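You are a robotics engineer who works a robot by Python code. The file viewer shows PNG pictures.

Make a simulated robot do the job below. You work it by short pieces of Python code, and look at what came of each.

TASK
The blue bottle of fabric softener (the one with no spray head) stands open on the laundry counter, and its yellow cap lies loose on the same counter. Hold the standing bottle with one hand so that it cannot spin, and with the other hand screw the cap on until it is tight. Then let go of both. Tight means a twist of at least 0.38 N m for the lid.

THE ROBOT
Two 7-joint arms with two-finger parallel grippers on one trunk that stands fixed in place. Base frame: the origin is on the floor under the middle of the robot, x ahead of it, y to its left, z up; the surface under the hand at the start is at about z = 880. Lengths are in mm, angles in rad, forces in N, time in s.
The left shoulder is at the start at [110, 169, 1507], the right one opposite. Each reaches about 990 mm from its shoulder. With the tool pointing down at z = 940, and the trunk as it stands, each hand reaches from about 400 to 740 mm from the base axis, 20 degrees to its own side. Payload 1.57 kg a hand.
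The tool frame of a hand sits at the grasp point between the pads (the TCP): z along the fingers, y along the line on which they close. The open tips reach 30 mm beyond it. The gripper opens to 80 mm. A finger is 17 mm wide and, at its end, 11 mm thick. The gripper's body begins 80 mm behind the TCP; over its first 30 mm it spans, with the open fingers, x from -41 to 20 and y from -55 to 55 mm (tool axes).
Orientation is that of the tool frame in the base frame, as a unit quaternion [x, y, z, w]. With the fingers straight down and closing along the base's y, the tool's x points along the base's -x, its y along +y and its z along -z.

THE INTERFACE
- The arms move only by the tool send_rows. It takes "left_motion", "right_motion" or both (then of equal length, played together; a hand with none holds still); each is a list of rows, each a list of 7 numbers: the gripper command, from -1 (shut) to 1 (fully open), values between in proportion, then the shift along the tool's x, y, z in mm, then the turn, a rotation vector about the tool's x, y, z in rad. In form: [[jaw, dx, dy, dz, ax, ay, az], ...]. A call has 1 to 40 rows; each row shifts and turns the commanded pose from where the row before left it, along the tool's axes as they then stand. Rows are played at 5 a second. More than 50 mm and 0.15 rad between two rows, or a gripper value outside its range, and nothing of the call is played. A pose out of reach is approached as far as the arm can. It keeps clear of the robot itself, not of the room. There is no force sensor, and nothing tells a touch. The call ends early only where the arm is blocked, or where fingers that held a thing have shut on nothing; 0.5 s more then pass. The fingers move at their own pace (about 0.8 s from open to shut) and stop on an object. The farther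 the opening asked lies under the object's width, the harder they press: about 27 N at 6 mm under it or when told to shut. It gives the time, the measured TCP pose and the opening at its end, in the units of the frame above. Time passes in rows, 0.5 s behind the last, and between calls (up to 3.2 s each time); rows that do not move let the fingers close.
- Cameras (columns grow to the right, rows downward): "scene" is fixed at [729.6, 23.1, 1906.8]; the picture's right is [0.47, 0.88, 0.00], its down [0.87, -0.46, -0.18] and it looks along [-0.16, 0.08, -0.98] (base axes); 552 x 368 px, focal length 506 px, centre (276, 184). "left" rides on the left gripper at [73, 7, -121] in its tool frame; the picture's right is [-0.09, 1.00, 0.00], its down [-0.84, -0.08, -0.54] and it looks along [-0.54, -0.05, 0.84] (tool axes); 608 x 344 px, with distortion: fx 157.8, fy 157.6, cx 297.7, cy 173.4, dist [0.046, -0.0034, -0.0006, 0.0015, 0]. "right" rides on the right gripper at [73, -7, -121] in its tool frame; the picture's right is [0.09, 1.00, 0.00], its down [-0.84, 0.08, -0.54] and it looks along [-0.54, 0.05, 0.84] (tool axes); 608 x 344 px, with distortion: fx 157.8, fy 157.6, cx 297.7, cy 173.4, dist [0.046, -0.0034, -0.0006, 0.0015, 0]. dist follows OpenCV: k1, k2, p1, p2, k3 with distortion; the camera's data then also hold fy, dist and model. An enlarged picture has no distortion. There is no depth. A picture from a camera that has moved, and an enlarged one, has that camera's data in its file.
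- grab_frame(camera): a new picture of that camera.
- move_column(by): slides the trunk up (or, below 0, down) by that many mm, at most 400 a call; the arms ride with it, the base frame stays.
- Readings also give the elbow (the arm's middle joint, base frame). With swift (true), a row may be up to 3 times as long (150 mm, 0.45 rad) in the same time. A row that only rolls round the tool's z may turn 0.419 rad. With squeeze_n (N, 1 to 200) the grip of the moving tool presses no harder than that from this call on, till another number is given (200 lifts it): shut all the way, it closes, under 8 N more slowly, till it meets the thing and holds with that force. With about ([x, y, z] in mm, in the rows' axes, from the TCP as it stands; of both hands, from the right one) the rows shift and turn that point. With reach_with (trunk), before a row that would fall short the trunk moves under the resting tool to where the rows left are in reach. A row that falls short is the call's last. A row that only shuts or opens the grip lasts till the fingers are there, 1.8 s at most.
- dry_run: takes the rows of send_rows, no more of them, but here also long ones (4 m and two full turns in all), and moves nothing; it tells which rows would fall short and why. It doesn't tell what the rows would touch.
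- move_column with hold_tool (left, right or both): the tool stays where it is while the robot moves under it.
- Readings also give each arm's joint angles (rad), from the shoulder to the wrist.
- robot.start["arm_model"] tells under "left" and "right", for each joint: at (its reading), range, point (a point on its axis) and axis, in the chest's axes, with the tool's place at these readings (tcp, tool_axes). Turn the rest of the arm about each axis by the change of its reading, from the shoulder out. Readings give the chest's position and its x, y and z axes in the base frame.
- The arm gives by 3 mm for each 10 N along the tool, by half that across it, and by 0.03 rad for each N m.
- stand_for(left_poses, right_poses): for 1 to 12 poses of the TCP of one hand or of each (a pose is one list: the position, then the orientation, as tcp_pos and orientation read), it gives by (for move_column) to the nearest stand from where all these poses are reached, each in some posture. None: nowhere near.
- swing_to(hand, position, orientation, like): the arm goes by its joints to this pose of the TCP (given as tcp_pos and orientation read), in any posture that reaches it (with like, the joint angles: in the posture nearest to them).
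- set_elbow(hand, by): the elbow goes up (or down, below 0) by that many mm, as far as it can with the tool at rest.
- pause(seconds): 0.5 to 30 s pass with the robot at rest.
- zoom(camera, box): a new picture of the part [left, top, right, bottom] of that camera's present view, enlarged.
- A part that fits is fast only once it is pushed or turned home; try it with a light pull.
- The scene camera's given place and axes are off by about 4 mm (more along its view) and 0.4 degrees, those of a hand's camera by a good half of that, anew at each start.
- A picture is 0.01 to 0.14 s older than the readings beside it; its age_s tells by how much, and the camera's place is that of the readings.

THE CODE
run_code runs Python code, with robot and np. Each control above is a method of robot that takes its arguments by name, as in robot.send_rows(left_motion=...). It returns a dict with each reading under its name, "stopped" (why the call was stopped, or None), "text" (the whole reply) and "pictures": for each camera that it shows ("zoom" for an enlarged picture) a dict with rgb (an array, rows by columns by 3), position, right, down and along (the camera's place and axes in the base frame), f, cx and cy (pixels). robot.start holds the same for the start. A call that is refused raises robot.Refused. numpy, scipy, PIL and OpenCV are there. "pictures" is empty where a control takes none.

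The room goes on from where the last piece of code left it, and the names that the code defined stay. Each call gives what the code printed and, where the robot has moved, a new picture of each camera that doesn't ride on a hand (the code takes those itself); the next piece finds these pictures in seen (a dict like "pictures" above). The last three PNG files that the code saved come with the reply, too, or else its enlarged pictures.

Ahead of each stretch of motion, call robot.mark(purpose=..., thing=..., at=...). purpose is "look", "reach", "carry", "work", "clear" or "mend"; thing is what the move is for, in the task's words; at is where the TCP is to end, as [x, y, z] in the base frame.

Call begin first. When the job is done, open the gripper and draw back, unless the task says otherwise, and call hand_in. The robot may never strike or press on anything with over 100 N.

Request:
begin()

```text
The code runs in /workdir/runs/start0.
time_s: 0.0
left_tcp_pos: [633.6, 328.5, 1253.6]
left_orientation: [0.0, 1.0, -0.001, 0.0]
left_gripper_width: 80.1
left_joint angles: [1.119, 0.649, -0.504, 0.082, 0.363, -0.691, 0.042]
left_elbow: [437.1, 332.7, 1470.2]
right_tcp_pos: [699.7, -136.9, 1252.4]
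right_orientation: [0.0, 1.0, 0.0, -0.001]
right_gripper_width: 80.0
right_joint angles: [0.396, 0.653, -0.286, 0.024, 0.225, -0.663, 0.232]
right_elbow: [504.5, -185.2, 1485.9]
trunk travel left (down, up): [-821.0, 69.0]
chest position: [4.9, 0.7, 1421.2]
chest axes: [[1.0, 0.0, -0.0034], [0.0, 1.0, -0.0006], [0.0034, 0.0006, 1.0]]
at 0 s; pictures: scene
```

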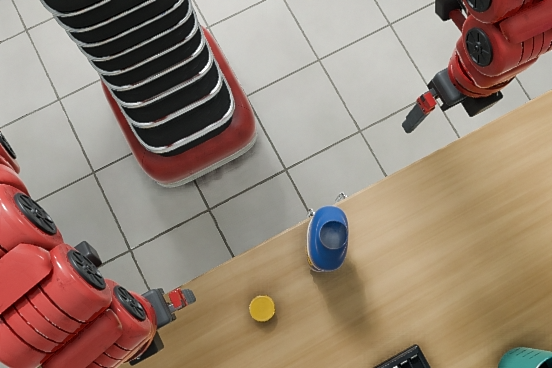

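```python
from PIL import Image
import json
print(robot.start.keys())
print(robot.start['arm_model'])
p=robot.start['pictures']['scene']
print({k:v for k,v in p.items() if k!='rgb'})
z1=robot.zoom(camera='scene',box=[280,185,380,285])
z2=robot.zoom(camera='scene',box=[222,275,302,340])
l=robot.grab_frame(camera='left'); r=robot.grab_frame(camera='right')
Image.fromarray(z1['pictures']['zoom']['rgb']).save('z1.png')
Image.fromarray(z2['pictures']['zoom']['rgb']).save('z2.png')
Image.fromarray(np.vstack([l['pictures']['left']['rgb'],r['pictures']['right']['rgb']])).resize((1216,1376)).save('lr.png')
for q in (z1['pictures']['zoom'],z2['pictures']['zoom'],l['pictures']['left'],r['pictures']['right']):
    print({k:(v if k!='rgb' else v.shape) for k,v in q.items()})
```

```text
dict_keys(['stopped', 'text', 'time_s', 'left_tcp_pos', 'left_orientation', 'left_gripper_width', 'left_joint angles', 'left_elbow', 'right_tcp_pos', 'right_orientation', 'right_gripper_width', 'right_joint angles', 'right_elbow', 'trunk travel left (down, up)', 'chest position', 'chest axes', 'pictures', 'arm_model'])
{'left': {'at': [1.11806, 0.64891, -0.50492, 0.08255, 0.3639, -0.69202, 0.04189], 'range': [[-2.46091, 2.46091], [-0.41888, 0.64577], [-0.62832, 0.62832], [-0.29671, 0.64577], [-2.86234, 2.86234], [-0.68068, 0.68068], [-3.00197, 3.00197]], 'point': [[104.8, 168.5, 86.0], [144.8, 249.7, -60.2], [213.7, 327.8, -20.3], [431.4, 335.4, 51.2], [481.6, 333.3, 79.4], [622.7, 327.4, 51.6], [623.1, 327.4, -8.4]], 'axis': [[-0.0034, -0.0006, 1.0], [2.6977, -1.3125, 0.0085], [-0.3275, -0.6611, 1.859], [0.5392, -3.7634, -1.2433], [-0.8715, 0.0367, -0.4891], [-0.1255, -2.9974, -0.0013], [-0.006, -0.0002, 1.0]], 'slides': [False, False, False, False, False, False, False], 'tcp': [624.0, 327.4, -163.4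], 'tool_axes': [[-1.0, -0.0001, -0.006], [-0.0001, 1.0, 0.0002], [0.006, 0.0002, -1.0]]}, 'right': {'at': [0.39636, 0.6524, -0.28571, 0.02478, 0.22462, -0.6627, 0.23265], 'range': [[-2.46091, 2.46091], [-0.41888, 0.64577], [-0.62832, 0.62832], [-0.29671, 0.64577], [-2.86234, 2.86234], [-0.68068, 0.68068], [-3.00197, 3.00197]], 'point': [[104.8, -170.2, 85.8], [188.8, -205.1, -59.8], [291.3, -230.5, -17.0], [501.5, -183.8, 64.6], [552.6, -171.6, 88.2], [690.1, -139.0, 51.7], [690.4, -138.9, -8.3]], 'axis': [[0.0034, 0.0006, -1.0], [-1.1583, -2.7674, -0.0056], [0.7014, -0.2898, -1.8504], [0.5461, -3.8779, 0.8144], [0.8873, 0.2111, 0.41], [0.6936, -2.9187, 0.0014], [0.005, 0.0007, -1.0]], 'slides': [False, False, False, False, False, False, False], 'tcp': [691.2, -138.8, -163.3], 'tool_axes': [[-1.0, -0.0006, -0.005], [-0.0006, 1.0, 0.0007], [0.005, 0.0007, -1.0]]}}
{'position': array([ 729.6,   23.1, 1906.8]), 'right': array([0.469 , 0.8832, 0.    ]), 'down': array([ 0.869 , -0.4614, -0.1786]), 'along': array([-0.1578,  0.0838, -0.9839]), 'f': 505.5, 'cx': 276.0, 'cy': 184.0, 'age_s': 0.026}
{'position': array([ 729.6,   23.1, 1906.8]), 'right': array([0.469 , 0.8832, 0.    ]), 'down': array([ 0.869 , -0.4614, -0.1786]), 'along': array([-0.1578,  0.0838, -0.9839]), 'f': 1860.4, 'cx': 77.3, 'cy': -3.7, 'age_s': 0.026, 'rgb': (368, 552, 3)}
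{'position': array([ 729.6,   23.1, 1906.8]), 'right': array([0.469 , 0.8832, 0.    ]), 'down': array([ 0.869 , -0.4614, -0.1786]), 'along': array([-0.1578,  0.0838, -0.9839]), 'f': 2862.1, 'cx': 355.3, 'cy': -515.2, 'age_s': 0.026, 'rgb': (368, 552, 3)}
{'position': array([ 560.1,  336.1, 1373. ]), 'right': array([ 9.150e-02,  9.958e-01, -8.000e-04]), 'down': array([ 0.8373, -0.0765,  0.5414]), 'along': array([ 0.5391, -0.0503, -0.8407]), 'f': 157.8, 'cx': 297.7, 'cy': 173.4, 'fy': 157.6, 'dist': array([ 0.046 , -0.0034, -0.0006,  0.0015,  0.    ]), 'model': 'radial', 'age_s': 0.038, 'rgb': (344, 608, 3)}
{'position': array([ 627.3, -142.9, 1375.5]), 'right': array([-9.320e-02,  9.957e-01, -1.000e-04]), 'down': array([0.8381, 0.0784, 0.5397]), 'along': array([ 0.5374,  0.0503, -0.8418]), 'f': 157.8, 'cx': 297.7, 'cy': 173.4, 'fy': 157.6, 'dist': array([ 0.046 , -0.0034, -0.0006,  0.0015,  0.    ]), 'model': 'radial', 'age_s': 0.044, 'rgb': (344, 608, 3)}
at 0 s; pictures: z1.png, z2.png, lr.png
```

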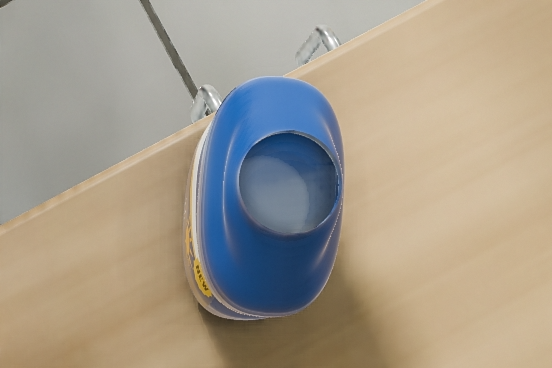

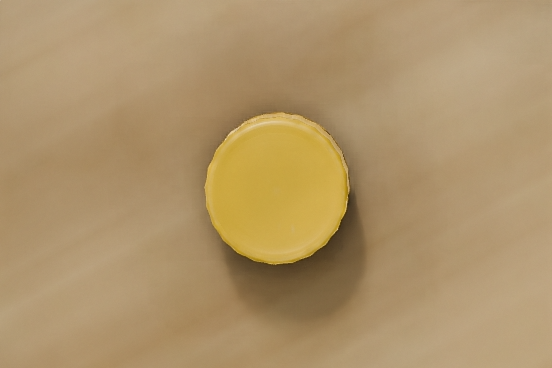

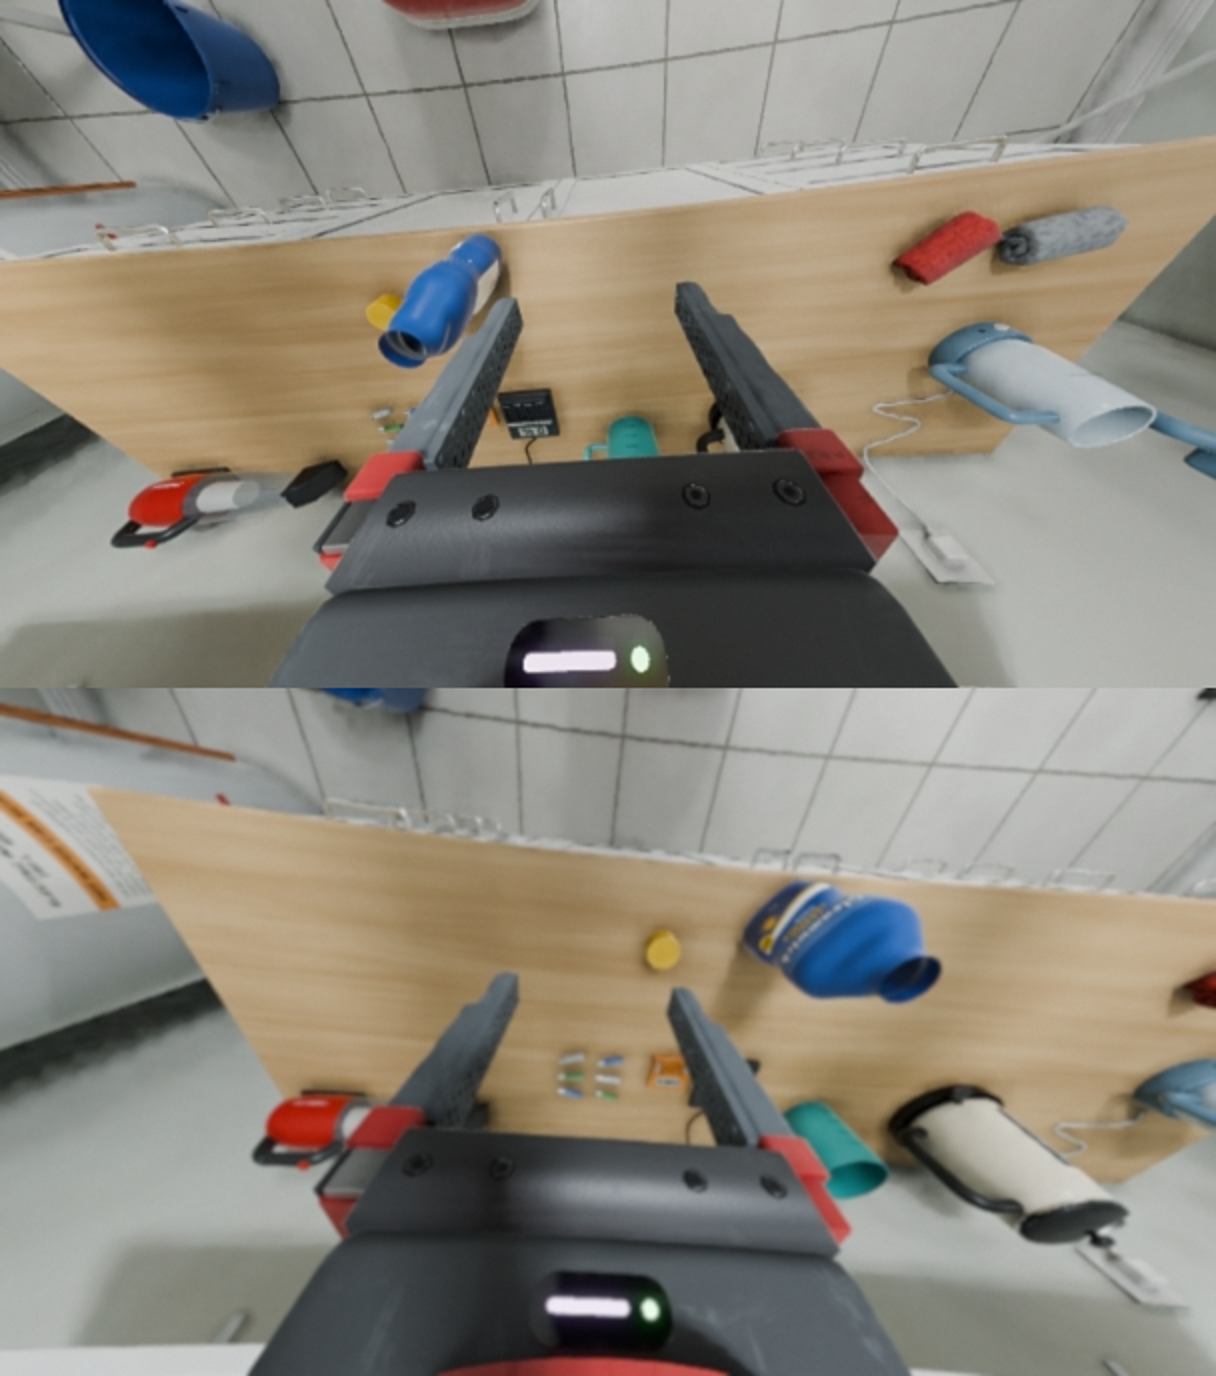

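```python
zl=robot.zoom(camera='left',box=[170,105,270,195])['pictures']['zoom']
zr=robot.zoom(camera='right',box=[365,85,480,170])['pictures']['zoom']
zc=robot.zoom(camera='right',box=[305,110,360,152])['pictures']['zoom']
zs=z1['pictures']['zoom']; zsc=z2['pictures']['zoom']
for n,q in (('zl',zl),('zr',zr),('zc',zc)):
    Image.fromarray(q['rgb']).resize((q['rgb'].shape[1]*2,q['rgb'].shape[0]*2),Image.LANCZOS).save(n+'.png')
    print({k:(v if k!='rgb' else v.shape) for k,v in q.items()})
```

```text
{'position': array([ 560.1,  336.1, 1373. ]), 'right': array([ 9.150e-02,  9.958e-01, -8.000e-04]), 'down': array([ 0.8373, -0.0765,  0.5414]), 'along': array([ 0.5391, -0.0503, -0.8407]), 'f': 609.8, 'cx': 597.7, 'cy': 261.9, 'age_s': 0.038, 'rgb': (346, 608, 3)}
{'position': array([ 627.3, -142.9, 1375.5]), 'right': array([-9.320e-02,  9.957e-01, -1.000e-04]), 'down': array([0.8381, 0.0784, 0.5397]), 'along': array([ 0.5374,  0.0503, -0.8418]), 'f': 654.3, 'cx': -190.3, 'cy': 358.6, 'age_s': 0.044, 'rgb': (346, 608, 3)}
{'position': array([ 627.3, -142.9, 1375.5]), 'right': array([-9.320e-02,  9.957e-01, -1.000e-04]), 'down': array([0.8381, 0.0784, 0.5397]), 'along': array([ 0.5374,  0.0503, -0.8418]), 'f': 1307.4, 'cx': 18.2, 'cy': 521.5, 'age_s': 0.044, 'rgb': (346, 608, 3)}
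at 0 s; pictures: zl.png, zr.png, zc.png
```

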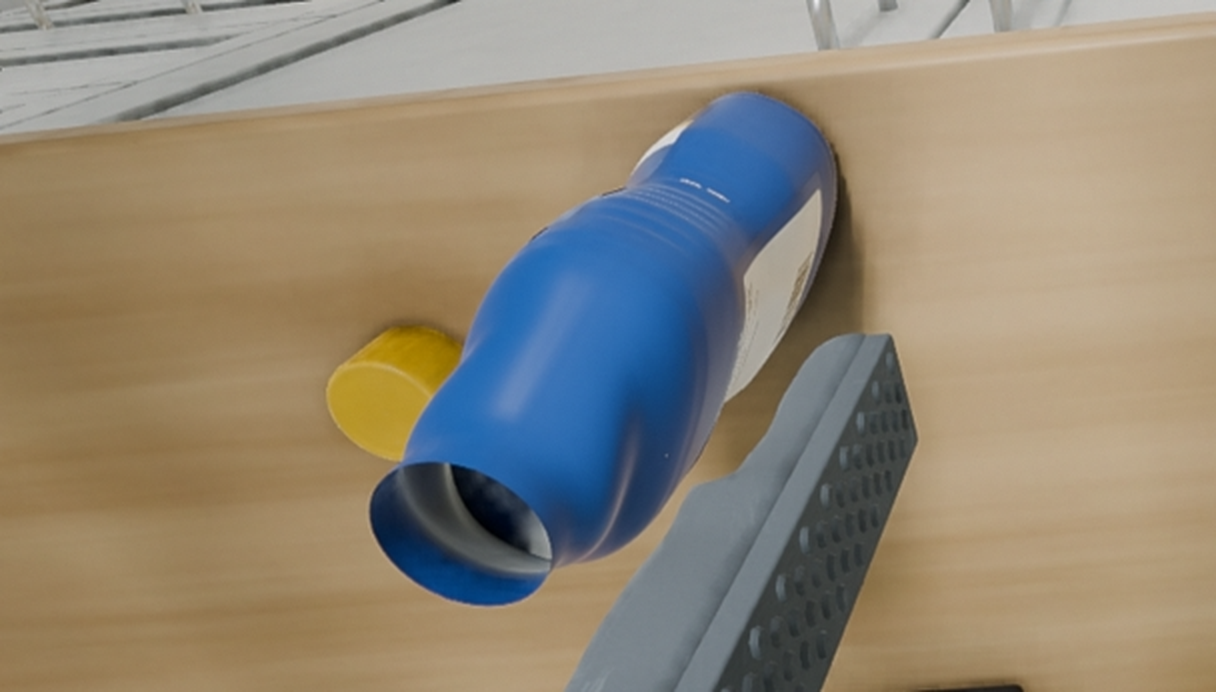

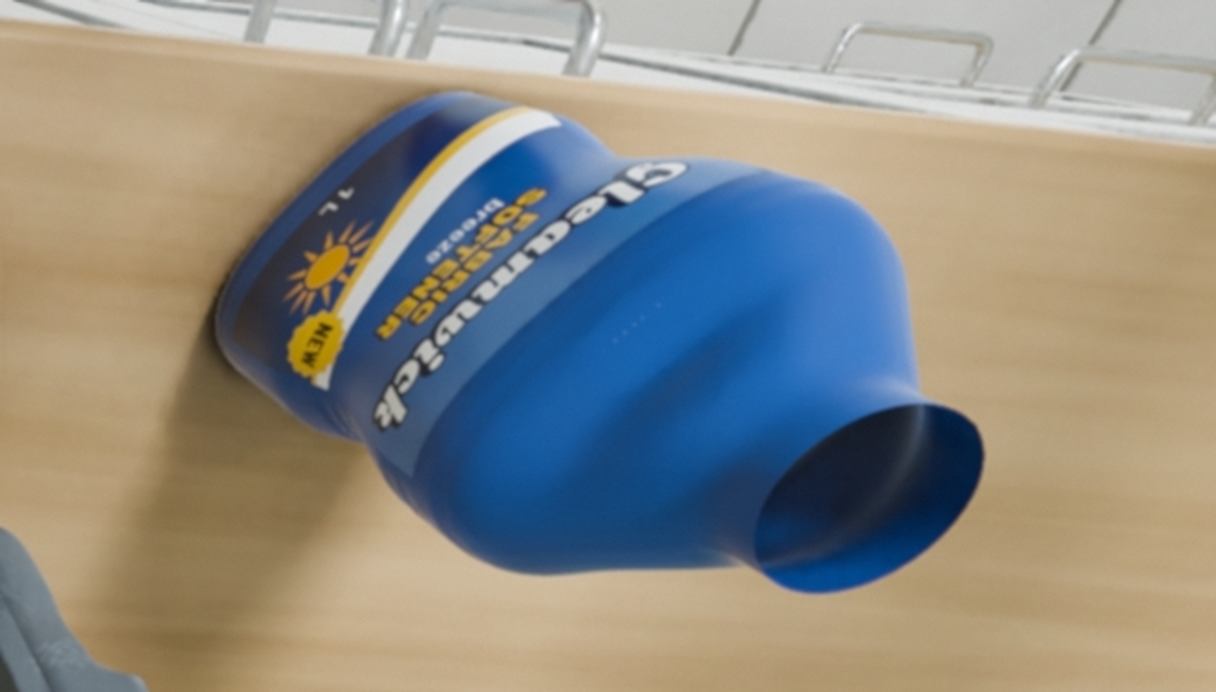

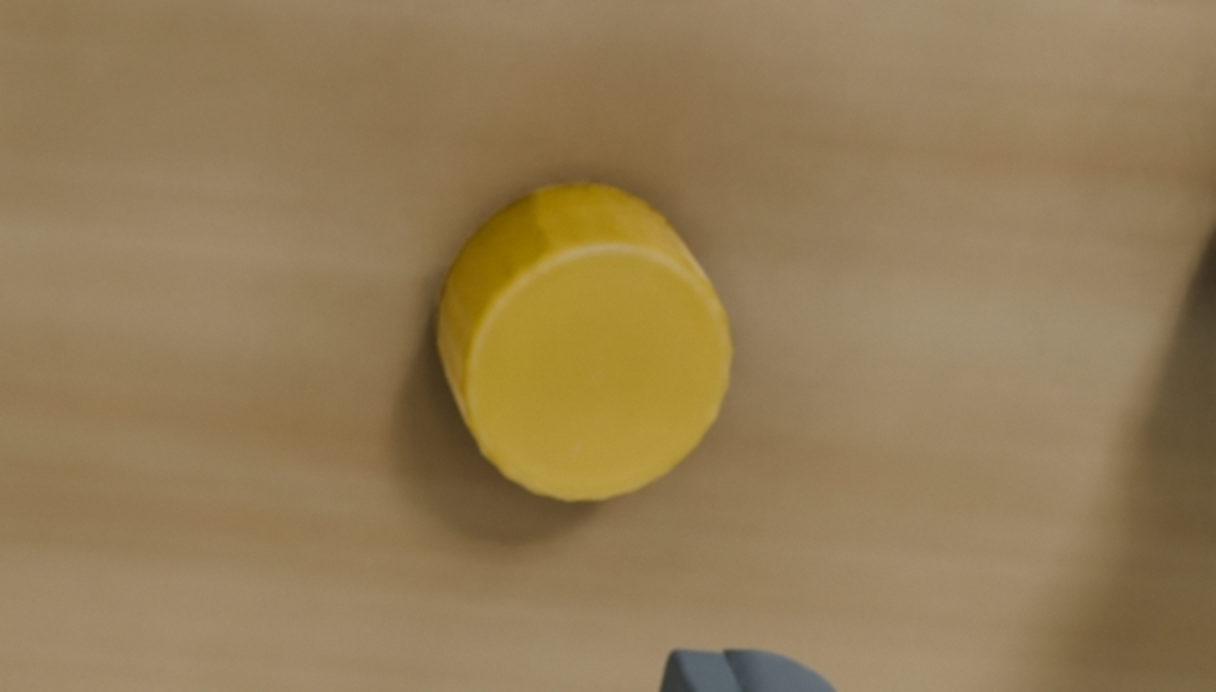

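```python
import cv2
from scipy.optimize import least_squares
from scipy.spatial.transform import Rotation as Rot
def ray(q,u,v):
    if 'dist' in q:
        K=np.array([[q['f'],0,q['cx']],[0,q['fy'],q['cy']],[0,0,1]])
        x,y=cv2.undistortPoints(np.array([[[u,v]]],float),K,np.array(q['dist']))[0,0]
    else: x,y=(u-q['cx'])/q['f'],(v-q['cy'])/q['f']
    d=q['along']+x*q['right']+y*q['down']; return d/np.linalg.norm(d)
def onz(q,u,v,z):
    d=ray(q,u,v); return q['position']+d*(z-q['position'][2])/d[2]
def proj(q,P):
    P=np.atleast_2d(P)-q['position']; z=P@q['along']
    return np.stack([q['cx']+q['f']*(P@q['right'])/z,q['cy']+q['f']*(P@q['down'])/z],1)
def fitc(obs,x0):
    def f(x):
        return np.array([np.linalg.norm(onz(q,u,v,x[2])[:2]-x[:2])-x[3] for q,pts in obs for u,v in pts])
    s=least_squares(f,x0); return s.x,np.round(s.fun,1)
ml=np.array([(402,464),(440,461),(480,471),(520,497),(545,530),(552,565),(540,588),(500,605),(460,600),(415,580),(380,545),(370,510),(380,481)])/2
mr=np.array([(920,402),(960,412),(982,440),(980,480),(950,530),(900,572),(850,590),(810,593),(770,580),(754,550),(760,505),(790,465),(830,432),(880,409)])/2
ms=np.array([(288,131),(238,182),(288,235),(338,185),(253,146),(324,148),(252,219),(324,220)])
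print(fitc([(zl,ml),(zr,mr),(zs,ms)],[700,100,1120,20]))
print(fitc([(zl,ml),(zr,mr)],[700,100,1120,20]))
cr=np.array([(600,243),(540,259),(490,305),(467,370),(478,445),(520,485),(580,501),(640,487),(700,440),(730,370),(720,305),(670,257)])/2
cl=np.array([(327,400),(340,370),(375,362),(410,378),(345,438),(390,459)])/2
cs=np.array([(205,189),(276,264),(348,190),(276,118),(226,139),(326,139),(226,241),(328,241)])
print(fitc([(zl,cl),(zc,cr),(zsc,cs)],[750,-50,910,25]))
for z in (870,875,880,885):
    print(z,[np.round(onz(zc,u/2,v/2,z)[:2]) for u,v in [(580,182),(437,330),(470,240),(660,214)]])
```

```text
(array([ 714.38723646,  133.90074315, 1113.59990649,   22.0564828 ]), array([ 1.7,  1.3,  1.1,  0.5, -0. , -0.1, -0.6, -1.3, -1.9, -1.3, -0.2,
        0.3,  1. , -0.4, -0.2,  0.2,  0.7,  1.3,  1.9,  0.9,  0.3,  0.1,
       -0.4, -0.2, -0.7, -0.7, -0.6, -2. ,  0.3,  2.1, -1.6, -1.3, -2.6,
        2. ,  0.5]))
(array([ 713.90487131,  134.44402225, 1113.79712207,   22.12243576]), array([ 1.3,  0.8,  0.5, -0.1, -0.5, -0.4, -0.7, -1. , -1.5, -0.9,  0.1,
        0.4,  0.8, -0.8, -0.9, -0.7, -0.2,  0.6,  1.5,  0.9,  0.6,  0.7,
        0.4,  0.5, -0.2, -0.5, -0.8]))
(array([770.63810671, -28.46759205, 911.96604867,  24.06573888]), array([ 0.7,  1.3,  1.8, -0.2,  0.8, -2.3, -0.6, -0.4, -0.8, -1.3, -0.4,
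       -0.3,  0.1,  0.2,  0.5,  0.8,  0.7, -0.2,  0.5,  1.4, -0.2, -1.5,
       -0.6, -1.5,  0.9,  0.8]))
870 [array([747., -28.]), array([778., -50.]), array([760., -47.]), array([752., -12.])]
875 [array([746., -29.]), array([776., -51.]), array([759., -48.]), array([751., -13.])]
880 [array([745., -30.]), array([775., -52.]), array([757., -49.]), array([749., -14.])]
885 [array([744., -32.]), array([773., -53.]), array([756., -50.]), array([748., -16.])]
at 0 s; pictures: none, as the robot has not moved
```

```python
ol=np.array([(415,425),(440,388),(460,365),(468,330),(490,285),(530,240),(570,212),(625,187),(635,165),(665,135),(700,112),(725,95),(750,91),(790,105),(820,130),(835,165),(836,210),(822,260),(795,320),(760,368),(725,405),(700,455),(660,510),(620,548),(580,562),(552,567)])/2
orr=np.array([(920,400),(914,350),(908,290),(895,245),(865,208),(820,182),(765,168),(700,158),(620,157),(590,135),(555,114),(500,100),(455,90),(420,100),(370,135),(320,180),(270,230),(232,275),(217,315),(222,350),(255,385),(300,420),(330,435),(362,443),(380,478),(415,515),(460,550),(500,570),(545,575),(620,570),(700,567),(752,568)])/2
os_=np.array([(275,76),(305,82),(328,102),(340,135),(343,180),(341,230),(332,275),(315,302),(285,316),(250,320),(215,315),(195,297),(185,265),(185,215),(193,165),(205,130),(222,100),(245,81)])
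kn=np.linspace(880,1113.6,14); zz=np.linspace(880,1113.6,120)
PP=np.array([[onz(q,u,v,z)[:2] for z in zz] for q,pts in ((zl,ol),(zr,orr),(zs,os_)) for u,v in pts])
vid=np.array([0]*len(ol)+[1]*len(orr)+[2]*len(os_))
from scipy.interpolate import PchipInterpolator
def fb(x):
    c=x[:2];th=x[2];n=x[3];a=PchipInterpolator(kn,x[4:18])(zz);b=PchipInterpolator(kn,x[18:32])(zz)
    off=x[32:38].reshape(3,2)
    D=PP-c+off[vid][:,None,:];u=D@[np.cos(th),np.sin(th)];v=D@[-np.sin(th),np.cos(th)]
    nn=2+(n-2)*np.clip((1100-zz)/50,0,1)
    rho=(np.abs(u/a)**nn+np.abs(v/b)**nn)**(1/nn)
    d=(np.hypot(u,v)*(1-1/rho)).min(1)
    return np.r_[d,0.08*np.diff(x[4:18],2),0.15*np.diff(x[18:32],2),x[17]-22,x[31]-22,0.5*off.ravel()]
x0=np.r_[714,134,-0.6,2.4,[55]*11+[42,26,22],[33]*11+[28,23,22],np.zeros(6)]
s=least_squares(fb,x0); xb=s.x
print(xb[:4],np.degrees(xb[2]),xb[32:]);print(np.c_[kn,xb[4:18],xb[18:32]].round(1));print(s.fun[:len(PP)].round(1))
```

```text
[ 7.14867120e+02  1.34905694e+02 -5.59894109e-01  2.67364554e+00] -32.079569403176215 [ 1.81389599  1.46202389 -0.56234431 -2.74027682 -1.25326662  1.25916184]
[[ 880.    56.5   32.3]
 [ 898.    56.5   32.9]
 [ 915.9   56.7   33. ]
 [ 933.9   55.7   33.5]
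 [ 951.9   51.5   31.4]
 [ 969.8   49.9   30.1]
 [ 987.8   53.1   30.6]
 [1005.8   56.3   32.6]
 [1023.8   56.6   33.1]
 [1041.7   55.4   31.9]
 [1059.7   46.6   28.8]
 [1077.7   33.9   25.9]
 [1095.6   22.6   24.1]
 [1113.6   21.5   21.7]]
[ 0.9  0.4 -1.4  0.8  0.8  0.1 -0.7 -0.5  0.7  0.6 -0.2  0.3  0.2  0.2
 -0.5 -0.3  0.7  0.7  0.9 -0.6  0.4  0.4 -0.2  0.1  0.4 -0.9 -0.8  0.1
  0.2  0.4  0.1  0.4 -0.2 -0.5 -0.   0.1  0.3  0.2  0.6  0.2 -1.1 -0.9
 -0.3  1.1  0.  -0.6  0.  -0.1 -0.3 -0.3  0.2  0.6  0.6  0.2 -0.4 -0.8
  0.2  0.3 -0.1 -0.5 -0.6 -0.5 -0.4 -0.   0.5  0.  -0.9 -0.3 -0.2  0.3
  0.3 -0.2 -1.5 -0.5  0.5  0.1]
at 0 s; pictures: none, as the robot has not moved
```

```python
ps=robot.start['pictures']['scene']
print([onz(ps,u,v,880).round() for u,v in [(346,197),(552,92),(235,257)]])
def Rside(yaw,tilt,camup=False):
    z=np.array([np.cos(yaw)*np.cos(tilt),np.sin(yaw)*np.cos(tilt),-np.sin(tilt)])
    y=np.array([-np.sin(yaw),np.cos(yaw),0])*(-1 if camup else 1)
    return Rot.from_matrix(np.c_[np.cross(y,z),y,z])
def Rdown(roll): return Rot.from_quat([0,1,0,0])*Rot.from_rotvec([0,0,roll])
yaw=np.radians(-32)
def pose(p,R): return [float(a) for a in list(p)+list(R.as_quat())]
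RP=[pose([770.6,-28.5,917],Rdown(-1.5)),pose([714,134,1175],Rdown(-3)),pose([714,134,1120],Rdown(0))]
print(robot.stand_for(right_poses=RP)['text'])
for tilt in (0,10,20):
  for cu in (False,True):
    R=Rside(yaw,np.radians(tilt),cu); g=np.array([714.5,134.5,980])
    LP=[pose(g,R),pose(g-R.apply([0,0,120]),R)]
    print(tilt,cu,robot.stand_for(left_poses=LP)['text'],'|',robot.stand_for(left_poses=LP,right_poses=RP)['text'])
```

```text
[array([656., 225., 880.]), array([665., 725., 880.]), array([658., -32., 880.])]
by: None
0 False by: -100.0 | by: None
0 True by: -100.0 | by: None
10 False by: -100.0 | by: None
10 True by: -100.0 | by: None
20 False by: -100.0 | by: None
20 True by: -100.0 | by: None
at 0 s; pictures: scene
```

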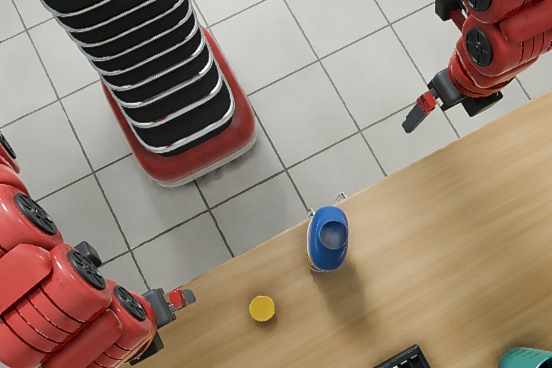

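```python
for P in RP+[pose([714,134,1120],Rdown(-2)),pose([714,134,1160],Rdown(-2))]: print(np.round(P,2),robot.stand_for(right_poses=[P])['text'])
AM=robot.start['arm_model']
def fk(h,q,chest=None,pts=False):
    m=AM[h]; T=np.eye(4); P=[]
    for i in range(7):
        a=np.array(m['axis'][i]);p=np.array(m['point'][i])
        P.append(T[:3,:3]@p+T[:3,3])
        R=Rot.from_rotvec(a*(q[i]-m['at'][i])).as_matrix()
        Ti=np.eye(4);Ti[:3,:3]=R;Ti[:3,3]=p-R@p;T=T@Ti
    C=np.array(robot.start['chest axes']).T; c=np.array(robot.start['chest position'])+[0,0,chest or 0]
    p=C@(T[:3,:3]@np.array(m['tcp'])+T[:3,3])+c
    R=Rot.from_matrix(C@T[:3,:3]@np.array(m['tool_axes']).T)
    return (p,R,np.array(P)@C.T+c) if pts else (p,R)
for h in ('left','right'):
    p,R=fk(h,robot.start[h+'_joint angles']);print(p,R.as_quat())
def ik(h,p,R,q0,chest=0,w=0.5):
    rg=np.array(AM[h]['range']);q0=np.clip(q0,rg[:,0]+1e-3,rg[:,1]-1e-3)
    sc=np.array([1,3,2,4,1,3,0.2])
    def f(q):
        a,b=fk(h,q,chest);return np.r_[a-p,300*(b*R.inv()).as_rotvec(),w*sc*(q-q0)]
    s=least_squares(f,q0,bounds=(rg[:,0],rg[:,1]));return s.x,np.linalg.norm(s.fun[:6])
qr=np.array(robot.start['right_joint angles']);ql=np.array(robot.start['left_joint angles'])
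for ch in (0,-50,-100,-150,-200,-250,-300):
    print(ch)
    for p in ([770.6,-28.5,917],[714,134,1165],[714,134,1120]):
        q,e=ik('right',np.array(p),Rdown(0),qr,ch);print('   ',p,q.round(2),round(e,1))
```

```text
[ 7.706e+02 -2.850e+01  9.170e+02 -6.800e-01  7.300e-01  0.000e+00
  0.000e+00] by: None
[ 7.140e+02  1.340e+02  1.175e+03 -1.000e+00  7.000e-02  0.000e+00
  0.000e+00] by: None
[7.14e+02 1.34e+02 1.12e+03 0.00e+00 1.00e+00 0.00e+00 0.00e+00] by: None
[ 7.14e+02  1.34e+02  1.12e+03 -8.40e-01  5.40e-01  0.00e+00  0.00e+00] by: None
[ 7.14e+02  1.34e+02  1.16e+03 -8.40e-01  5.40e-01  0.00e+00  0.00e+00] by: None
[ 628.52139284  329.46804676 1255.41351672] [-1.99153449e-03  9.99995656e-01 -4.04907095e-05  2.17263459e-03]
[ 694.76974379 -138.03265945 1255.77811879] [-8.32355401e-04  9.99999423e-01 -5.46914692e-04 -4.02410879e-04]
0
    [770.6, -28.5, 917] [-0.13  0.38 -0.04  0.13 -0.03 -0.51  0.2 ] 75.8
    [714, 134, 1165] [-0.39  0.53 -0.04  0.13  0.   -0.67  0.47] 38.8
    [714, 134, 1120] [-0.39  0.5  -0.04  0.13 -0.01 -0.65  0.46] 39.1
-50
    [770.6, -28.5, 917] [-0.13  0.41 -0.04  0.13 -0.03 -0.55  0.2 ] 61.3
    [714, 134, 1165] [-0.39  0.56 -0.04  0.11  0.01 -0.68  0.47] 42.3
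    [714, 134, 1120] [-0.39  0.53 -0.04  0.13  0.   -0.68  0.47] 39.0
-100
    [770.6, -28.5, 917] [-0.13  0.44 -0.04  0.13 -0.02 -0.58  0.2 ] 50.2
    [714, 134, 1165] [-0.38  0.6  -0.04  0.08  0.02 -0.68  0.47] 50.3
    [714, 134, 1120] [-0.39  0.57 -0.04  0.11  0.01 -0.68  0.47] 42.9
-150
    [770.6, -28.5, 917] [-0.13  0.47 -0.04  0.13 -0.01 -0.61  0.21] 42.7
    [714, 134, 1165] [-0.38  0.64 -0.04  0.06  0.03 -0.68  0.47] 62.4
    [714, 134, 1120] [-0.38  0.61 -0.04  0.08  0.02 -0.68  0.47] 51.3
-200
    [770.6, -28.5, 917] [-0.13  0.5  -0.04  0.13 -0.01 -0.64  0.21] 38.8
    [714, 134, 1165] [-0.4   0.65 -0.02  0.08  0.02 -0.68  0.46] 84.5
    [714, 134, 1120] [-0.38  0.65 -0.04  0.06  0.03 -0.68  0.47] 63.8
-250
    [770.6, -28.5, 917] [-0.13  0.53 -0.04  0.13  0.   -0.67  0.21] 38.5
    [714, 134, 1165] [-0.42  0.65 -0.01  0.09  0.02 -0.68  0.45] 117.4
    [714, 134, 1120] [-0.4   0.65 -0.02  0.08  0.02 -0.68  0.46] 87.5
-300
    [770.6, -28.5, 917] [-0.13  0.57 -0.04  0.11  0.01 -0.68  0.21] 42.1
    [714, 134, 1165] [-0.43  0.65 -0.01  0.11  0.01 -0.68  0.45] 153.8
    [714, 134, 1120] [-0.42  0.65 -0.01  0.09  0.02 -0.68  0.45] 121.0
at 0 s; pictures: scene
```

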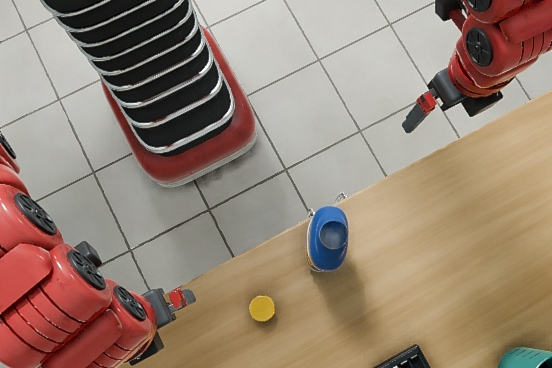

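```python
B=np.array([714.6,134.4]); CAP=np.array([770.6,-28.5])
rng=np.random.default_rng(0)
for ch in (-80,-110,-140):
    print('chest',ch)
    for z in (1120,1135,1150):
        q,e=ik('left',np.r_[B,z],Rdown(0),ql,ch);print('  L top',z,q.round(2),round(e,1))
    for t in (18,22,26):
        R=Rside(np.radians(-16.6),np.radians(90-t))
        q,e=ik('left',np.r_[CAP,897]-R.apply([0,0,16]),R,ql,ch);print('  L cap',t,q.round(2),round(e,1))
    for yw,t,z in ((-32,15,1015),(-27,15,1015),(-27,20,985),(-22,20,985)):
        R=Rside(np.radians(yw),np.radians(t))
        q,e=ik('right',np.r_[B,z]-R.apply([0,0,8]),R,np.array([-0.7,0.45,0,0.05,-1.4,-0.4,1.4]),ch);print('  R hold',yw,t,z,q.round(2),round(e,1))
```

```text
chest -80
  L top 1120 [ 0.33  0.56 -0.25  0.09  0.06 -0.68  0.18] 0.0
  L top 1135 [ 0.28  0.58 -0.21  0.08  0.07 -0.68  0.16] 0.0
  L top 1150 [ 0.2   0.59 -0.15  0.07  0.06 -0.68  0.12] 0.0
  L cap 18 [-0.15  0.39 -0.07  0.15 -0.05 -0.47 -0.02] 19.7
  L cap 22 [-0.15  0.39 -0.07  0.15 -0.05 -0.45 -0.02] 8.7
  L cap 26 [-0.04  0.38 -0.16  0.14 -0.14 -0.43  0.02] 0.0
  R hold -32 15 1015 [-0.7   0.38 -0.14  0.02 -1.44 -0.48  1.87] 15.8
  R hold -27 15 1015 [-0.69  0.38 -0.15  0.02 -1.48 -0.46  1.88] 2.2
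  R hold -27 20 985 [-0.69  0.37 -0.14  0.03 -1.39 -0.45  1.83] 7.3
  R hold -22 20 985 [-0.89  0.38  0.01  0.02 -1.32 -0.39  1.82] 0.0
chest -110
  L top 1120 [ 0.2   0.59 -0.15  0.07  0.06 -0.68  0.12] 0.0
  L top 1135 [ 0.09  0.6  -0.07  0.06  0.04 -0.68  0.06] 2.0
  L top 1150 [ 0.09  0.62 -0.07  0.05  0.04 -0.68  0.06] 5.6
  L cap 18 [-0.15  0.41 -0.07  0.15 -0.04 -0.5  -0.01] 12.5
  L cap 22 [-0.15  0.41 -0.07  0.15 -0.05 -0.48 -0.01] 1.1
  L cap 26 [ 0.12  0.4  -0.29  0.13 -0.25 -0.43  0.09] 0.0
  R hold -32 15 1015 [-0.7   0.4  -0.14  0.03 -1.42 -0.49  1.81] 6.9
  R hold -27 15 1015 [-0.95  0.4   0.03  0.03 -1.34 -0.43  1.77] 0.0
  R hold -27 20 985 [-0.84  0.4  -0.04  0.03 -1.3  -0.44  1.76] 0.0
  R hold -22 20 985 [-1.02  0.41  0.1  -0.   -1.28 -0.37  1.82] 0.0
chest -140
  L top 1120 [ 0.09  0.62 -0.07  0.05  0.04 -0.68  0.06] 5.6
  L top 1135 [ 0.09  0.63 -0.07  0.05  0.05 -0.68  0.06] 9.7
  L top 1150 [ 0.09  0.64 -0.07  0.04  0.05 -0.68  0.06] 14.1
  L cap 18 [-0.15  0.43 -0.07  0.15 -0.04 -0.52 -0.01] 6.8
  L cap 22 [ 0.04  0.43 -0.23  0.13 -0.16 -0.49  0.07] 0.0
  L cap 26 [ 0.2   0.42 -0.35  0.12 -0.27 -0.45  0.14] 0.0
  R hold -32 15 1015 [-0.79  0.42 -0.08  0.03 -1.37 -0.49  1.72] 0.0
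  R hold -27 15 1015 [-1.05  0.42  0.11  0.01 -1.3  -0.42  1.73] 0.0
  R hold -27 20 985 [-0.98  0.43  0.07  0.   -1.25 -0.41  1.75] 0.0
  R hold -22 20 985 [-1.1   0.43  0.16 -0.02 -1.26 -0.36  1.78] 0.0
at 0 s; pictures: none, as the robot has not moved
```

```python
from scipy.interpolate import CubicSpline
from scipy.spatial.transform import RotationSpline, Slerp
def rows_from(p0,R0,poses,jaws):
    rows=[];p,R=np.array(p0,float),R0
    jaws=np.broadcast_to(jaws,(len(poses),))
    for (p1,R1),j in zip(poses,jaws):
        rows.append([float(j)]+[float(a) for a in R.inv().apply(np.array(p1)-p)]+[float(a) for a in (R.inv()*R1).as_rotvec()])
        p,R=np.array(p1,float),R1
    return rows
def path(wps,n,ease=0.6):
    P=np.array([w[0] for w in wps],float);Rs=Rot.concatenate([w[1] for w in wps])
    d=[max(np.linalg.norm(P[i+1]-P[i])/50,(Rs[i].inv()*Rs[i+1]).magnitude()/0.15,1e-3) for i in range(len(P)-1)]
    s=np.r_[0,np.cumsum(d)];s/=s[-1]
    t=np.arange(1,n+1)/n;t=np.clip(t-ease*np.sin(2*np.pi*t)/(2*np.pi),0,1)
    pp=PchipInterpolator(s,P)(t);rr=Slerp(s,Rs)(t)
    return [(pp[i],rr[i]) for i in range(n)]
def mx(rows):
    a=np.array(rows);return round(np.linalg.norm(a[:,1:4],axis=1).max(),1),round(np.linalg.norm(a[:,4:],axis=1).max(),3)
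cmd={h:(np.array(robot.start[h+'_tcp_pos']),Rot.from_quat(robot.start[h+'_orientation'])) for h in ('left','right')}
U=np.array([0,0,110.])
Rc=Rside(np.radians(-16.6),np.radians(64))
gc=np.r_[CAP,899]-Rc.apply([0,0,19.7])
Rh=Rside(np.radians(-27),np.radians(20)); gh=np.r_[B,985]-Rh.apply([0,0,8])
def capP(yawdeg,z):
    R=Rside(np.radians(yawdeg),np.radians(64));return np.r_[B,z]-R.apply([0,0,19.7]),R
stg=(np.array([560,-170,1040.]),Rside(np.radians(-10),np.radians(45)))
pre=(gh-Rh.apply([0,0,115]),Rh)
L=[(gc+[-20,6,210],Rc),(gc,Rc),(gc+[0,0,250],Rc),capP(55,1160),capP(55,1160),capP(55,1160),capP(55,1110),capP(25,1110),capP(-5,1110),capP(-35,1110),capP(-65,1110),(np.r_[B,1128],Rdown(0)),(np.r_[B,1128],Rdown(-2.7)),(np.r_[B,1128],Rdown(0)),(np.r_[B,1128],Rdown(2.8))]
Rr=[stg,stg,stg,(np.array([570,100,1030.]),Rh),pre]+[(gh,Rh)]*10
d=robot.dry_run(left_motion=rows_from(*cmd['left'],[(p+U,R) for p,R in L],1),right_motion=rows_from(*cmd['right'],[(p+U,R) for p,R in Rr],1))
print(d['text']);print(d.keys())
```

```text
left hand would fall short: row 8, 9, 10 (row 8: joint 3, 6 at its end (1 is at the shoulder); short by 3.0 mm and 0.227 rad; another posture of the arm reaches the last pose; with reach_with the robot looks for a place from which the rows are in reach)
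right hand would fall short: row 1, 2, 3, 4, 5, 6, 7, 8, 9, 10, 11, 12, 13, 14, 15 (row 1: joint 3, 6 at its end (1 is at the shoulder); short by 138.0 mm and 0.646 rad; another posture of the arm reaches the last pose; with reach_with the robot looks for a place from which the rows are in reach)
dict_keys(['stopped', 'text', 'left hand would fall short', 'right hand would fall short', 'pictures'])
at 0 s; pictures: scene
```

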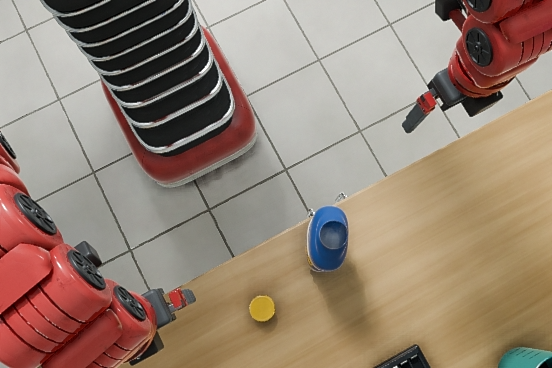

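```python
def capP(yawdeg,z,t,xy=None,d=19.0):
    R=Rside(np.radians(yawdeg),np.radians(90-t));return np.r_[B if xy is None else xy,z]-R.apply([0,0,d]),R
def best(h,p,R,ch,seeds):
    return min((ik(h,p,R,np.array(s_),ch) for s_ in seeds),key=lambda a:round(a[1],1))
qh0=np.array([-0.8,0.42,0,0.03,-1.3,-0.45,1.7])
for ch in (-50,-70,-90):
    print('chest',ch)
    for yw,t,z,u in ((-32,30,980,15),(-28,30,980,15),(-28,35,980,18),(-25,30,980,15),(-25,35,980,18)):
        R=Rside(np.radians(yw),np.radians(t))
        q,e=ik('right',np.r_[B,z]-R.apply([0,0,u]),R,qh0,ch);P=fk('right',q,ch,True)[2];print('  R hold',yw,t,z,q.round(2),round(e,1))
    for t in (24,28,32):
        q,e=ik('left',*capP(-16.6,899,t,CAP),ql,ch);print('  L cap',t,q.round(2),round(e,1))
    for t in (17,28):
        print('  stroke',t,[(y,round(best('left',*capP(y,1112,t),ch,[ql,ql*[-1,1,-1,1,-1,1,-1]])[1])) for y in range(120,-121,-30)])
for ch in (-160,-190,-220,-250):
    print(ch,[(t,round(ik('left',*capP(-16.6,899,t,CAP),ql,ch)[1],1)) for t in (13,15,17,19)])
```

```text
chest -50
  R hold -32 30 980 [-0.69  0.38 -0.13  0.06 -1.16 -0.46  1.69] 20.1
  R hold -28 30 980 [-0.68  0.38 -0.13  0.06 -1.18 -0.44  1.67] 10.0
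  R hold -28 35 980 [-0.67  0.39 -0.12  0.07 -1.06 -0.45  1.56] 5.1
  R hold -25 30 980 [-0.68  0.37 -0.13  0.06 -1.19 -0.43  1.65] 2.6
  R hold -25 35 980 [-0.75  0.4  -0.06  0.03 -1.04 -0.41  1.61] 0.0
  L cap 24 [-0.15  0.37 -0.07  0.15 -0.05 -0.42 -0.02] 10.3
  L cap 28 [-0.15  0.36 -0.07  0.15 -0.06 -0.4  -0.02] 0.5
  L cap 32 [ 0.11  0.34 -0.27  0.14 -0.31 -0.36  0.07] 0.0
  stroke 17 [(120, 27), (90, 0), (60, 0), (30, 0), (0, 0), (-30, 0), (-60, 0), (-90, 0), (-120, 21)]
  stroke 28 [(120, 51), (90, 5), (60, 0), (30, 0), (0, 0), (-30, 0), (-60, 0), (-90, 0), (-120, 42)]
chest -70
  R hold -32 30 980 [-0.69  0.39 -0.13  0.06 -1.15 -0.47  1.66] 13.6
  R hold -28 30 980 [-0.68  0.39 -0.13  0.06 -1.16 -0.45  1.63] 3.4
  R hold -28 35 980 [-0.73  0.41 -0.08  0.05 -1.02 -0.44  1.57] 0.0
  R hold -25 30 980 [-0.82  0.41 -0.03  0.02 -1.13 -0.4   1.69] 0.0
  R hold -25 35 980 [-0.83  0.43 -0.   -0.   -1.02 -0.39  1.65] 0.0
  L cap 24 [-0.15  0.38 -0.07  0.15 -0.05 -0.44 -0.02] 4.0
  L cap 28 [ 0.07  0.37 -0.24  0.14 -0.24 -0.4   0.06] 0.0
  L cap 32 [ 0.2   0.35 -0.34  0.13 -0.38 -0.37  0.12] 0.0
  stroke 17 [(120, 29), (90, 0), (60, 0), (30, 0), (0, 0), (-30, 0), (-60, 0), (-90, 0), (-120, 23)]
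  stroke 28 [(120, 54), (90, 6), (60, 0), (30, 0), (0, 0), (-30, 0), (-60, 0), (-90, 0), (-120, 44)]
chest -90
  R hold -32 30 980 [-0.69  0.4  -0.13  0.06 -1.14 -0.48  1.62] 7.7
  R hold -28 30 980 [-0.8   0.42 -0.04  0.03 -1.11 -0.43  1.65] 0.0
  R hold -28 35 980 [-0.82  0.44 -0.01  0.01 -1.   -0.42  1.61] 0.0
  R hold -25 30 980 [-0.9   0.43  0.03 -0.01 -1.11 -0.39  1.71] 0.0
  R hold -25 35 980 [-0.88  0.46  0.03 -0.02 -1.01 -0.38  1.64] 0.0
  L cap 24 [-0.04  0.39 -0.16  0.14 -0.13 -0.45  0.02] 0.0
  L cap 28 [ 0.15  0.38 -0.31  0.13 -0.3  -0.41  0.11] 0.0
  L cap 32 [ 0.26  0.37 -0.39  0.11 -0.41 -0.37  0.17] 0.0
  stroke 17 [(120, 33), (90, 3), (60, 0), (30, 0), (0, 0), (-30, 0), (-60, 0), (-90, 0), (-120, 27)]
  stroke 28 [(120, 57), (90, 9), (60, 0), (30, 0), (0, 0), (-30, 0), (-60, 0), (-90, 0), (-120, 47)]
-160 [(13, np.float64(17.9)), (15, np.float64(11.6)), (17, np.float64(5.4)), (19, np.float64(0.0))]
-190 [(13, np.float64(15.1)), (15, np.float64(8.8)), (17, np.float64(2.5)), (19, np.float64(0.0))]
-220 [(13, np.float64(13.8)), (15, np.float64(7.3)), (17, np.float64(0.9)), (19, np.float64(0.0))]
-250 [(13, np.float64(13.8)), (15, np.float64(7.3)), (17, np.float64(0.8)), (19, np.float64(0.0))]
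at 0 s; pictures: none, as the robot has not moved
```

```python
def test(CH,T=28,show=True):
    U=np.array([0,0,-CH]);gc,Rc=capP(-16.6,899,T,CAP)
    Rh=Rside(np.radians(-28),np.radians(35)); gh=np.r_[B,980]-Rh.apply([0,0,16])
    stg=(np.array([620,-190,1120.]),Rside(np.radians(-8),np.radians(82)))
    pre=(gh-Rh.apply([0,0,105]),Rh)
    hi=capP(60,1165,T)
    L=[(gc+[-20,6,250],Rc),(gc,Rc),(gc+[-20,6,260],Rc),hi,hi,hi,capP(60,1112,T),capP(40,1112,T),capP(20,1112,T),capP(0,1112,T),(np.r_[B,1130],Rdown(-0.6)),(np.r_[B,1130],Rdown(-2.7)),(np.r_[B,1130],Rdown(0)),(np.r_[B,1130],Rdown(2.8))]
    Rr=[stg,stg,stg,(np.array([590,80,1080.]),Rside(np.radians(-22),np.radians(52))),pre]+[(gh,Rh)]*9
    d=robot.dry_run(left_motion=rows_from(*cmd['left'],[(p+U,R) for p,R in L],1),right_motion=rows_from(*cmd['right'],[(p+U,R) for p,R in Rr],1))
    print(CH,d['text'])
for CH in (-70,-85,-100): test(CH)
```

```text
-70 right hand would fall short: row 1, 2, 3, 4, 5, 6, 7, 8, 9, 10, 11, 12, 13 (row 1: joint 3, 6 at its end (1 is at the shoulder); short by 46.0 mm and 0.087 rad; another posture of the arm reaches the last pose; with reach_with the robot looks for a place from which the rows are in reach)
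-85 right hand would fall short: row 1, 2, 3, 4, 5, 6, 7, 8, 9, 10, 11, 12, 13 (row 1: joint 3, 6 at its end (1 is at the shoulder); short by 41.0 mm and 0.087 rad; another posture of the arm reaches the last pose; with reach_with the robot looks for a place from which the rows are in reach)
-100 left hand would fall short: row 11 (row 11: joint 3, 6 at its end (1 is at the shoulder); short by 7.0 mm and 0.716 rad; another posture of the arm reaches the last pose; with reach_with the robot looks for a place from which the rows are in reach)
right hand would fall short: row 1, 2, 3, 4, 5, 6, 7, 8, 9, 10, 11, 12, 13 (row 1: joint 3, 6 at its end (1 is at the shoulder); short by 37.0 mm and 0.07 rad; another posture of the arm reaches the last pose; with reach_with the robot looks for a place from which the rows are in reach)
at 0 s; pictures: scene
```

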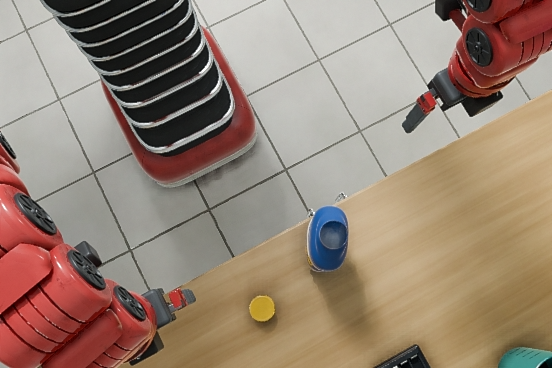

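```python
d=robot.dry_run(left_motion=rows_from(*cmd['left'],[(np.array([680,20,1200.]),Rdown(0))],1),right_motion=rows_from(*cmd['right'],[(np.array([680,-20,1200.]),Rdown(0))],1));print('collide test:',d['text'])
def test(CH,T=28,y0=60):
    U=np.array([0,0,-CH]);gc,Rc=capP(-16.6,899,T,CAP)
    Rh=Rside(np.radians(-28),np.radians(35)); gh=np.r_[B,980]-Rh.apply([0,0,16])
    stg=(np.array([680,-215,1110.]),Rdown(0))
    pre=(gh-Rh.apply([0,0,105]),Rh)
    hi=capP(y0,1165,T)
    L=[(gc+[-20,6,250],Rc),(gc,Rc),(gc+[-20,6,260],Rc),hi,hi,hi,hi,capP(y0,1112,T),capP(y0-20,1112,T),capP(y0-40,1112,T),capP(y0-60,1112,T),(np.r_[B,1130],Rdown(-0.6)),(np.r_[B,1130],Rdown(-2.7)),(np.r_[B,1130],Rdown(0)),(np.r_[B,1130],Rdown(2.8))]
    Rr=[stg,stg,stg,(np.array([630,-20,980.]),Rside(np.radians(-10),np.radians(88))),(np.array([580,120,975.]),Rside(np.radians(-22),np.radians(78))),pre]+[(gh,Rh)]*9
    d=robot.dry_run(left_motion=rows_from(*cmd['left'],[(p+U,R) for p,R in L],1),right_motion=rows_from(*cmd['right'],[(p+U,R) for p,R in Rr],1))
    print(CH,d['text'])
for CH in (-70,-85): test(CH)
```

```text
collide test: left hand would fall short: row 1 (row 1: the arm would meet the other arm; short by 23.0 mm and 0.0 rad; another posture of the arm reaches the last pose; with reach_with the robot looks for a place from which the rows are in reach)
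right hand would fall short: row 1 (row 1: the arm would meet the other arm; short by 11.0 mm and 0.0 rad; another posture of the arm reaches the last pose; with reach_with the robot looks for a place from which the rows are in reach)
-70 left hand would fall short: row 9, 10, 11, 12 (row 9: the arm would meet the other arm; short by 0.0 mm and 0.087 rad; another posture of the arm reaches the last pose; with reach_with the robot looks for a place from which the rows are in reach)
right hand would fall short: row 6 (row 6: the arm would meet the other arm; short by 70.0 mm and 0.506 rad; another posture of the arm reaches the last pose; with reach_with the robot looks for a place from which the rows are in reach)
-85 left hand would fall short: row 9, 10, 11, 12 (row 9: the arm would meet the other arm; short by 1.0 mm and 0.087 rad; another posture of the arm reaches the last pose; with reach_with the robot looks for a place from which the rows are in reach)
at 0 s; pictures: scene
```

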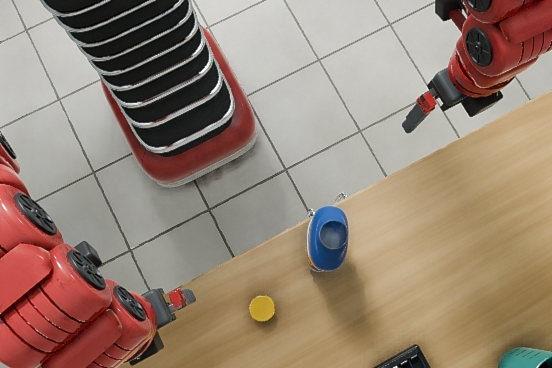

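```python
def testA(CH,T=28,y0=70,ht=35,hy=-28):
    U=np.array([0,0,-CH]);gc,Rc=capP(-16.6,899,T,CAP)
    Rh=Rside(np.radians(hy),np.radians(ht)); gh=np.r_[B,980]-Rh.apply([0,0,16])
    stg=(np.array([680,-215,1110.]),Rdown(0))
    pre=(gh-Rh.apply([0,0,95]),Rh)
    hi=capP(y0,1165,T)
    L=[(gc+[-20,6,250],Rc),(gc,Rc),(gc+[-20,6,260],Rc),hi,hi,hi,hi,capP(y0,1108,T),(np.r_[B,1130],Rdown(-1.2)),(np.r_[B,1130],Rdown(-2.7)),(np.r_[B,1120],Rdown(0)),(np.r_[B,1115],Rdown(2.8))]
    Rr=[stg,stg,stg,(np.array([630,-20,980.]),Rside(np.radians(-10),np.radians(88))),(np.array([580,120,975.]),Rside(np.radians(-22),np.radians(78))),pre]+[(gh,Rh)]*6
    d=robot.dry_run(left_motion=rows_from(*cmd['left'],[(p+U,R) for p,R in L],1),right_motion=rows_from(*cmd['right'],[(p+U,R) for p,R in Rr],1))
    print('A',CH,ht,hy,d['text'])
testA(-85);testA(-85,ht=25,hy=-24);testA(-100,ht=20,hy=-24)
def testC(CH,T=32,rg=55,ht=15):
    U=np.array([0,0,-CH]);gc,Rc=capP(12,899,T,CAP)
    Rh=Rside(np.radians(-32),np.radians(ht)); gh=np.r_[B,972]-Rh.apply([0,0,6])
    pre=(gh-Rh.apply([0,0,105]),Rh)
    hi=capP(26.6+rg,1165,T)
    Rr=[(gc+[0,0,70],Rc),(gc,Rc),(gc+[-20,6,260],Rc),hi]+[capP(26.6+rg*k,1108,T) for k in (1,.67,.33,0,-.33,-.67,-1,-.67,-.33,0,.33,.67,1)]
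    L=[(np.array([630,260,1030.]),Rside(np.radians(-20),np.radians(55))),pre]+[(gh,Rh)]*15
    d=robot.dry_run(left_motion=rows_from(*cmd['left'],[(p+U,R) for p,R in L],1),right_motion=rows_from(*cmd['right'],[(p+U,R) for p,R in Rr],1))
    print('C',CH,T,rg,ht,d['text'])
testC(0);testC(-50);testC(0,38,60,25);testC(-50,38,60,25)
```

```text
A -85 35 -28 right hand would fall short: row 4 (row 4: the arm would meet the other arm; short by 53.0 mm and 0.035 rad; another posture of the arm reaches the last pose; with reach_with the robot looks for a place from which the rows are in reach)
A -85 25 -24 right hand would fall short: row 4 (row 4: the arm would meet the other arm; short by 53.0 mm and 0.035 rad; another posture of the arm reaches the last pose; with reach_with the robot looks for a place from which the rows are in reach)
A -100 20 -24 left hand would fall short: row 4 (row 4: the arm would meet the other arm; short by 21.0 mm and 0.209 rad; another posture of the arm reaches the last pose; with reach_with the robot looks for a place from which the rows are in reach)
right hand would fall short: row 4 (row 4: the arm would meet the other arm; short by 55.0 mm and 0.035 rad; another posture of the arm reaches the last pose; with reach_with the robot looks for a place from which the rows are in reach)
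C 0 32 55 15 left hand would fall short: row 1, 2, 3, 4, 5, 6, 7, 8, 9, 10, 11 (row 1: joint 3, 6 at its end (1 is at the shoulder); short by 194.0 mm and 0.593 rad; another posture of the arm reaches the last pose; with reach_with the robot looks for a place from which the rows are in reach)
right hand would fall short: row 3, 4 (row 3: joint 2, 3 at its end (1 is at the shoulder); short by 117.0 mm and 0.0 rad; another posture of the arm reaches the last pose; with reach_with the robot looks for a place from which the rows are in reach)
C -50 32 55 15 left hand would fall short: row 1, 2, 3, 4, 5, 6, 7, 8, 9, 10, 11, 12, 13, 14 (row 1: joint 3, 6 at its end (1 is at the shoulder); short by 153.0 mm and 0.576 rad; another posture of the arm reaches the last pose; with reach_with the robot looks for a place from which the rows are in reach)
right hand would fall short: row 3, 4 (row 3: joint 2, 3 at its end (1 is at the shoulder); short by 163.0 mm and 0.0 rad; another posture of the arm reaches the last pose; with reach_with the robot looks for a place from which the rows are in reach)
C 0 38 60 25 left hand would fall short: row 1, 2, 3, 4, 5, 6, 7, 8, 9, 10, 11, 12, 13, 14 (row 1: joint 3, 6 at its end (1 is at the shoulder); short by 194.0 mm and 0.593 rad; another posture of the arm reaches the last pose; with reach_with the robot looks for a place from which the rows are in reach)
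C -50 38 60 25 left hand would fall short: row 1, 2, 3, 4, 5, 6, 7, 8, 9, 10, 11, 12, 13 (row 1: joint 3, 6 at its end (1 is at the shoulder); short by 153.0 mm and 0.576 rad; another posture of the arm reaches the last pose; with reach_with the robot looks for a place from which the rows are in reach)
at 0 s; pictures: scene
```

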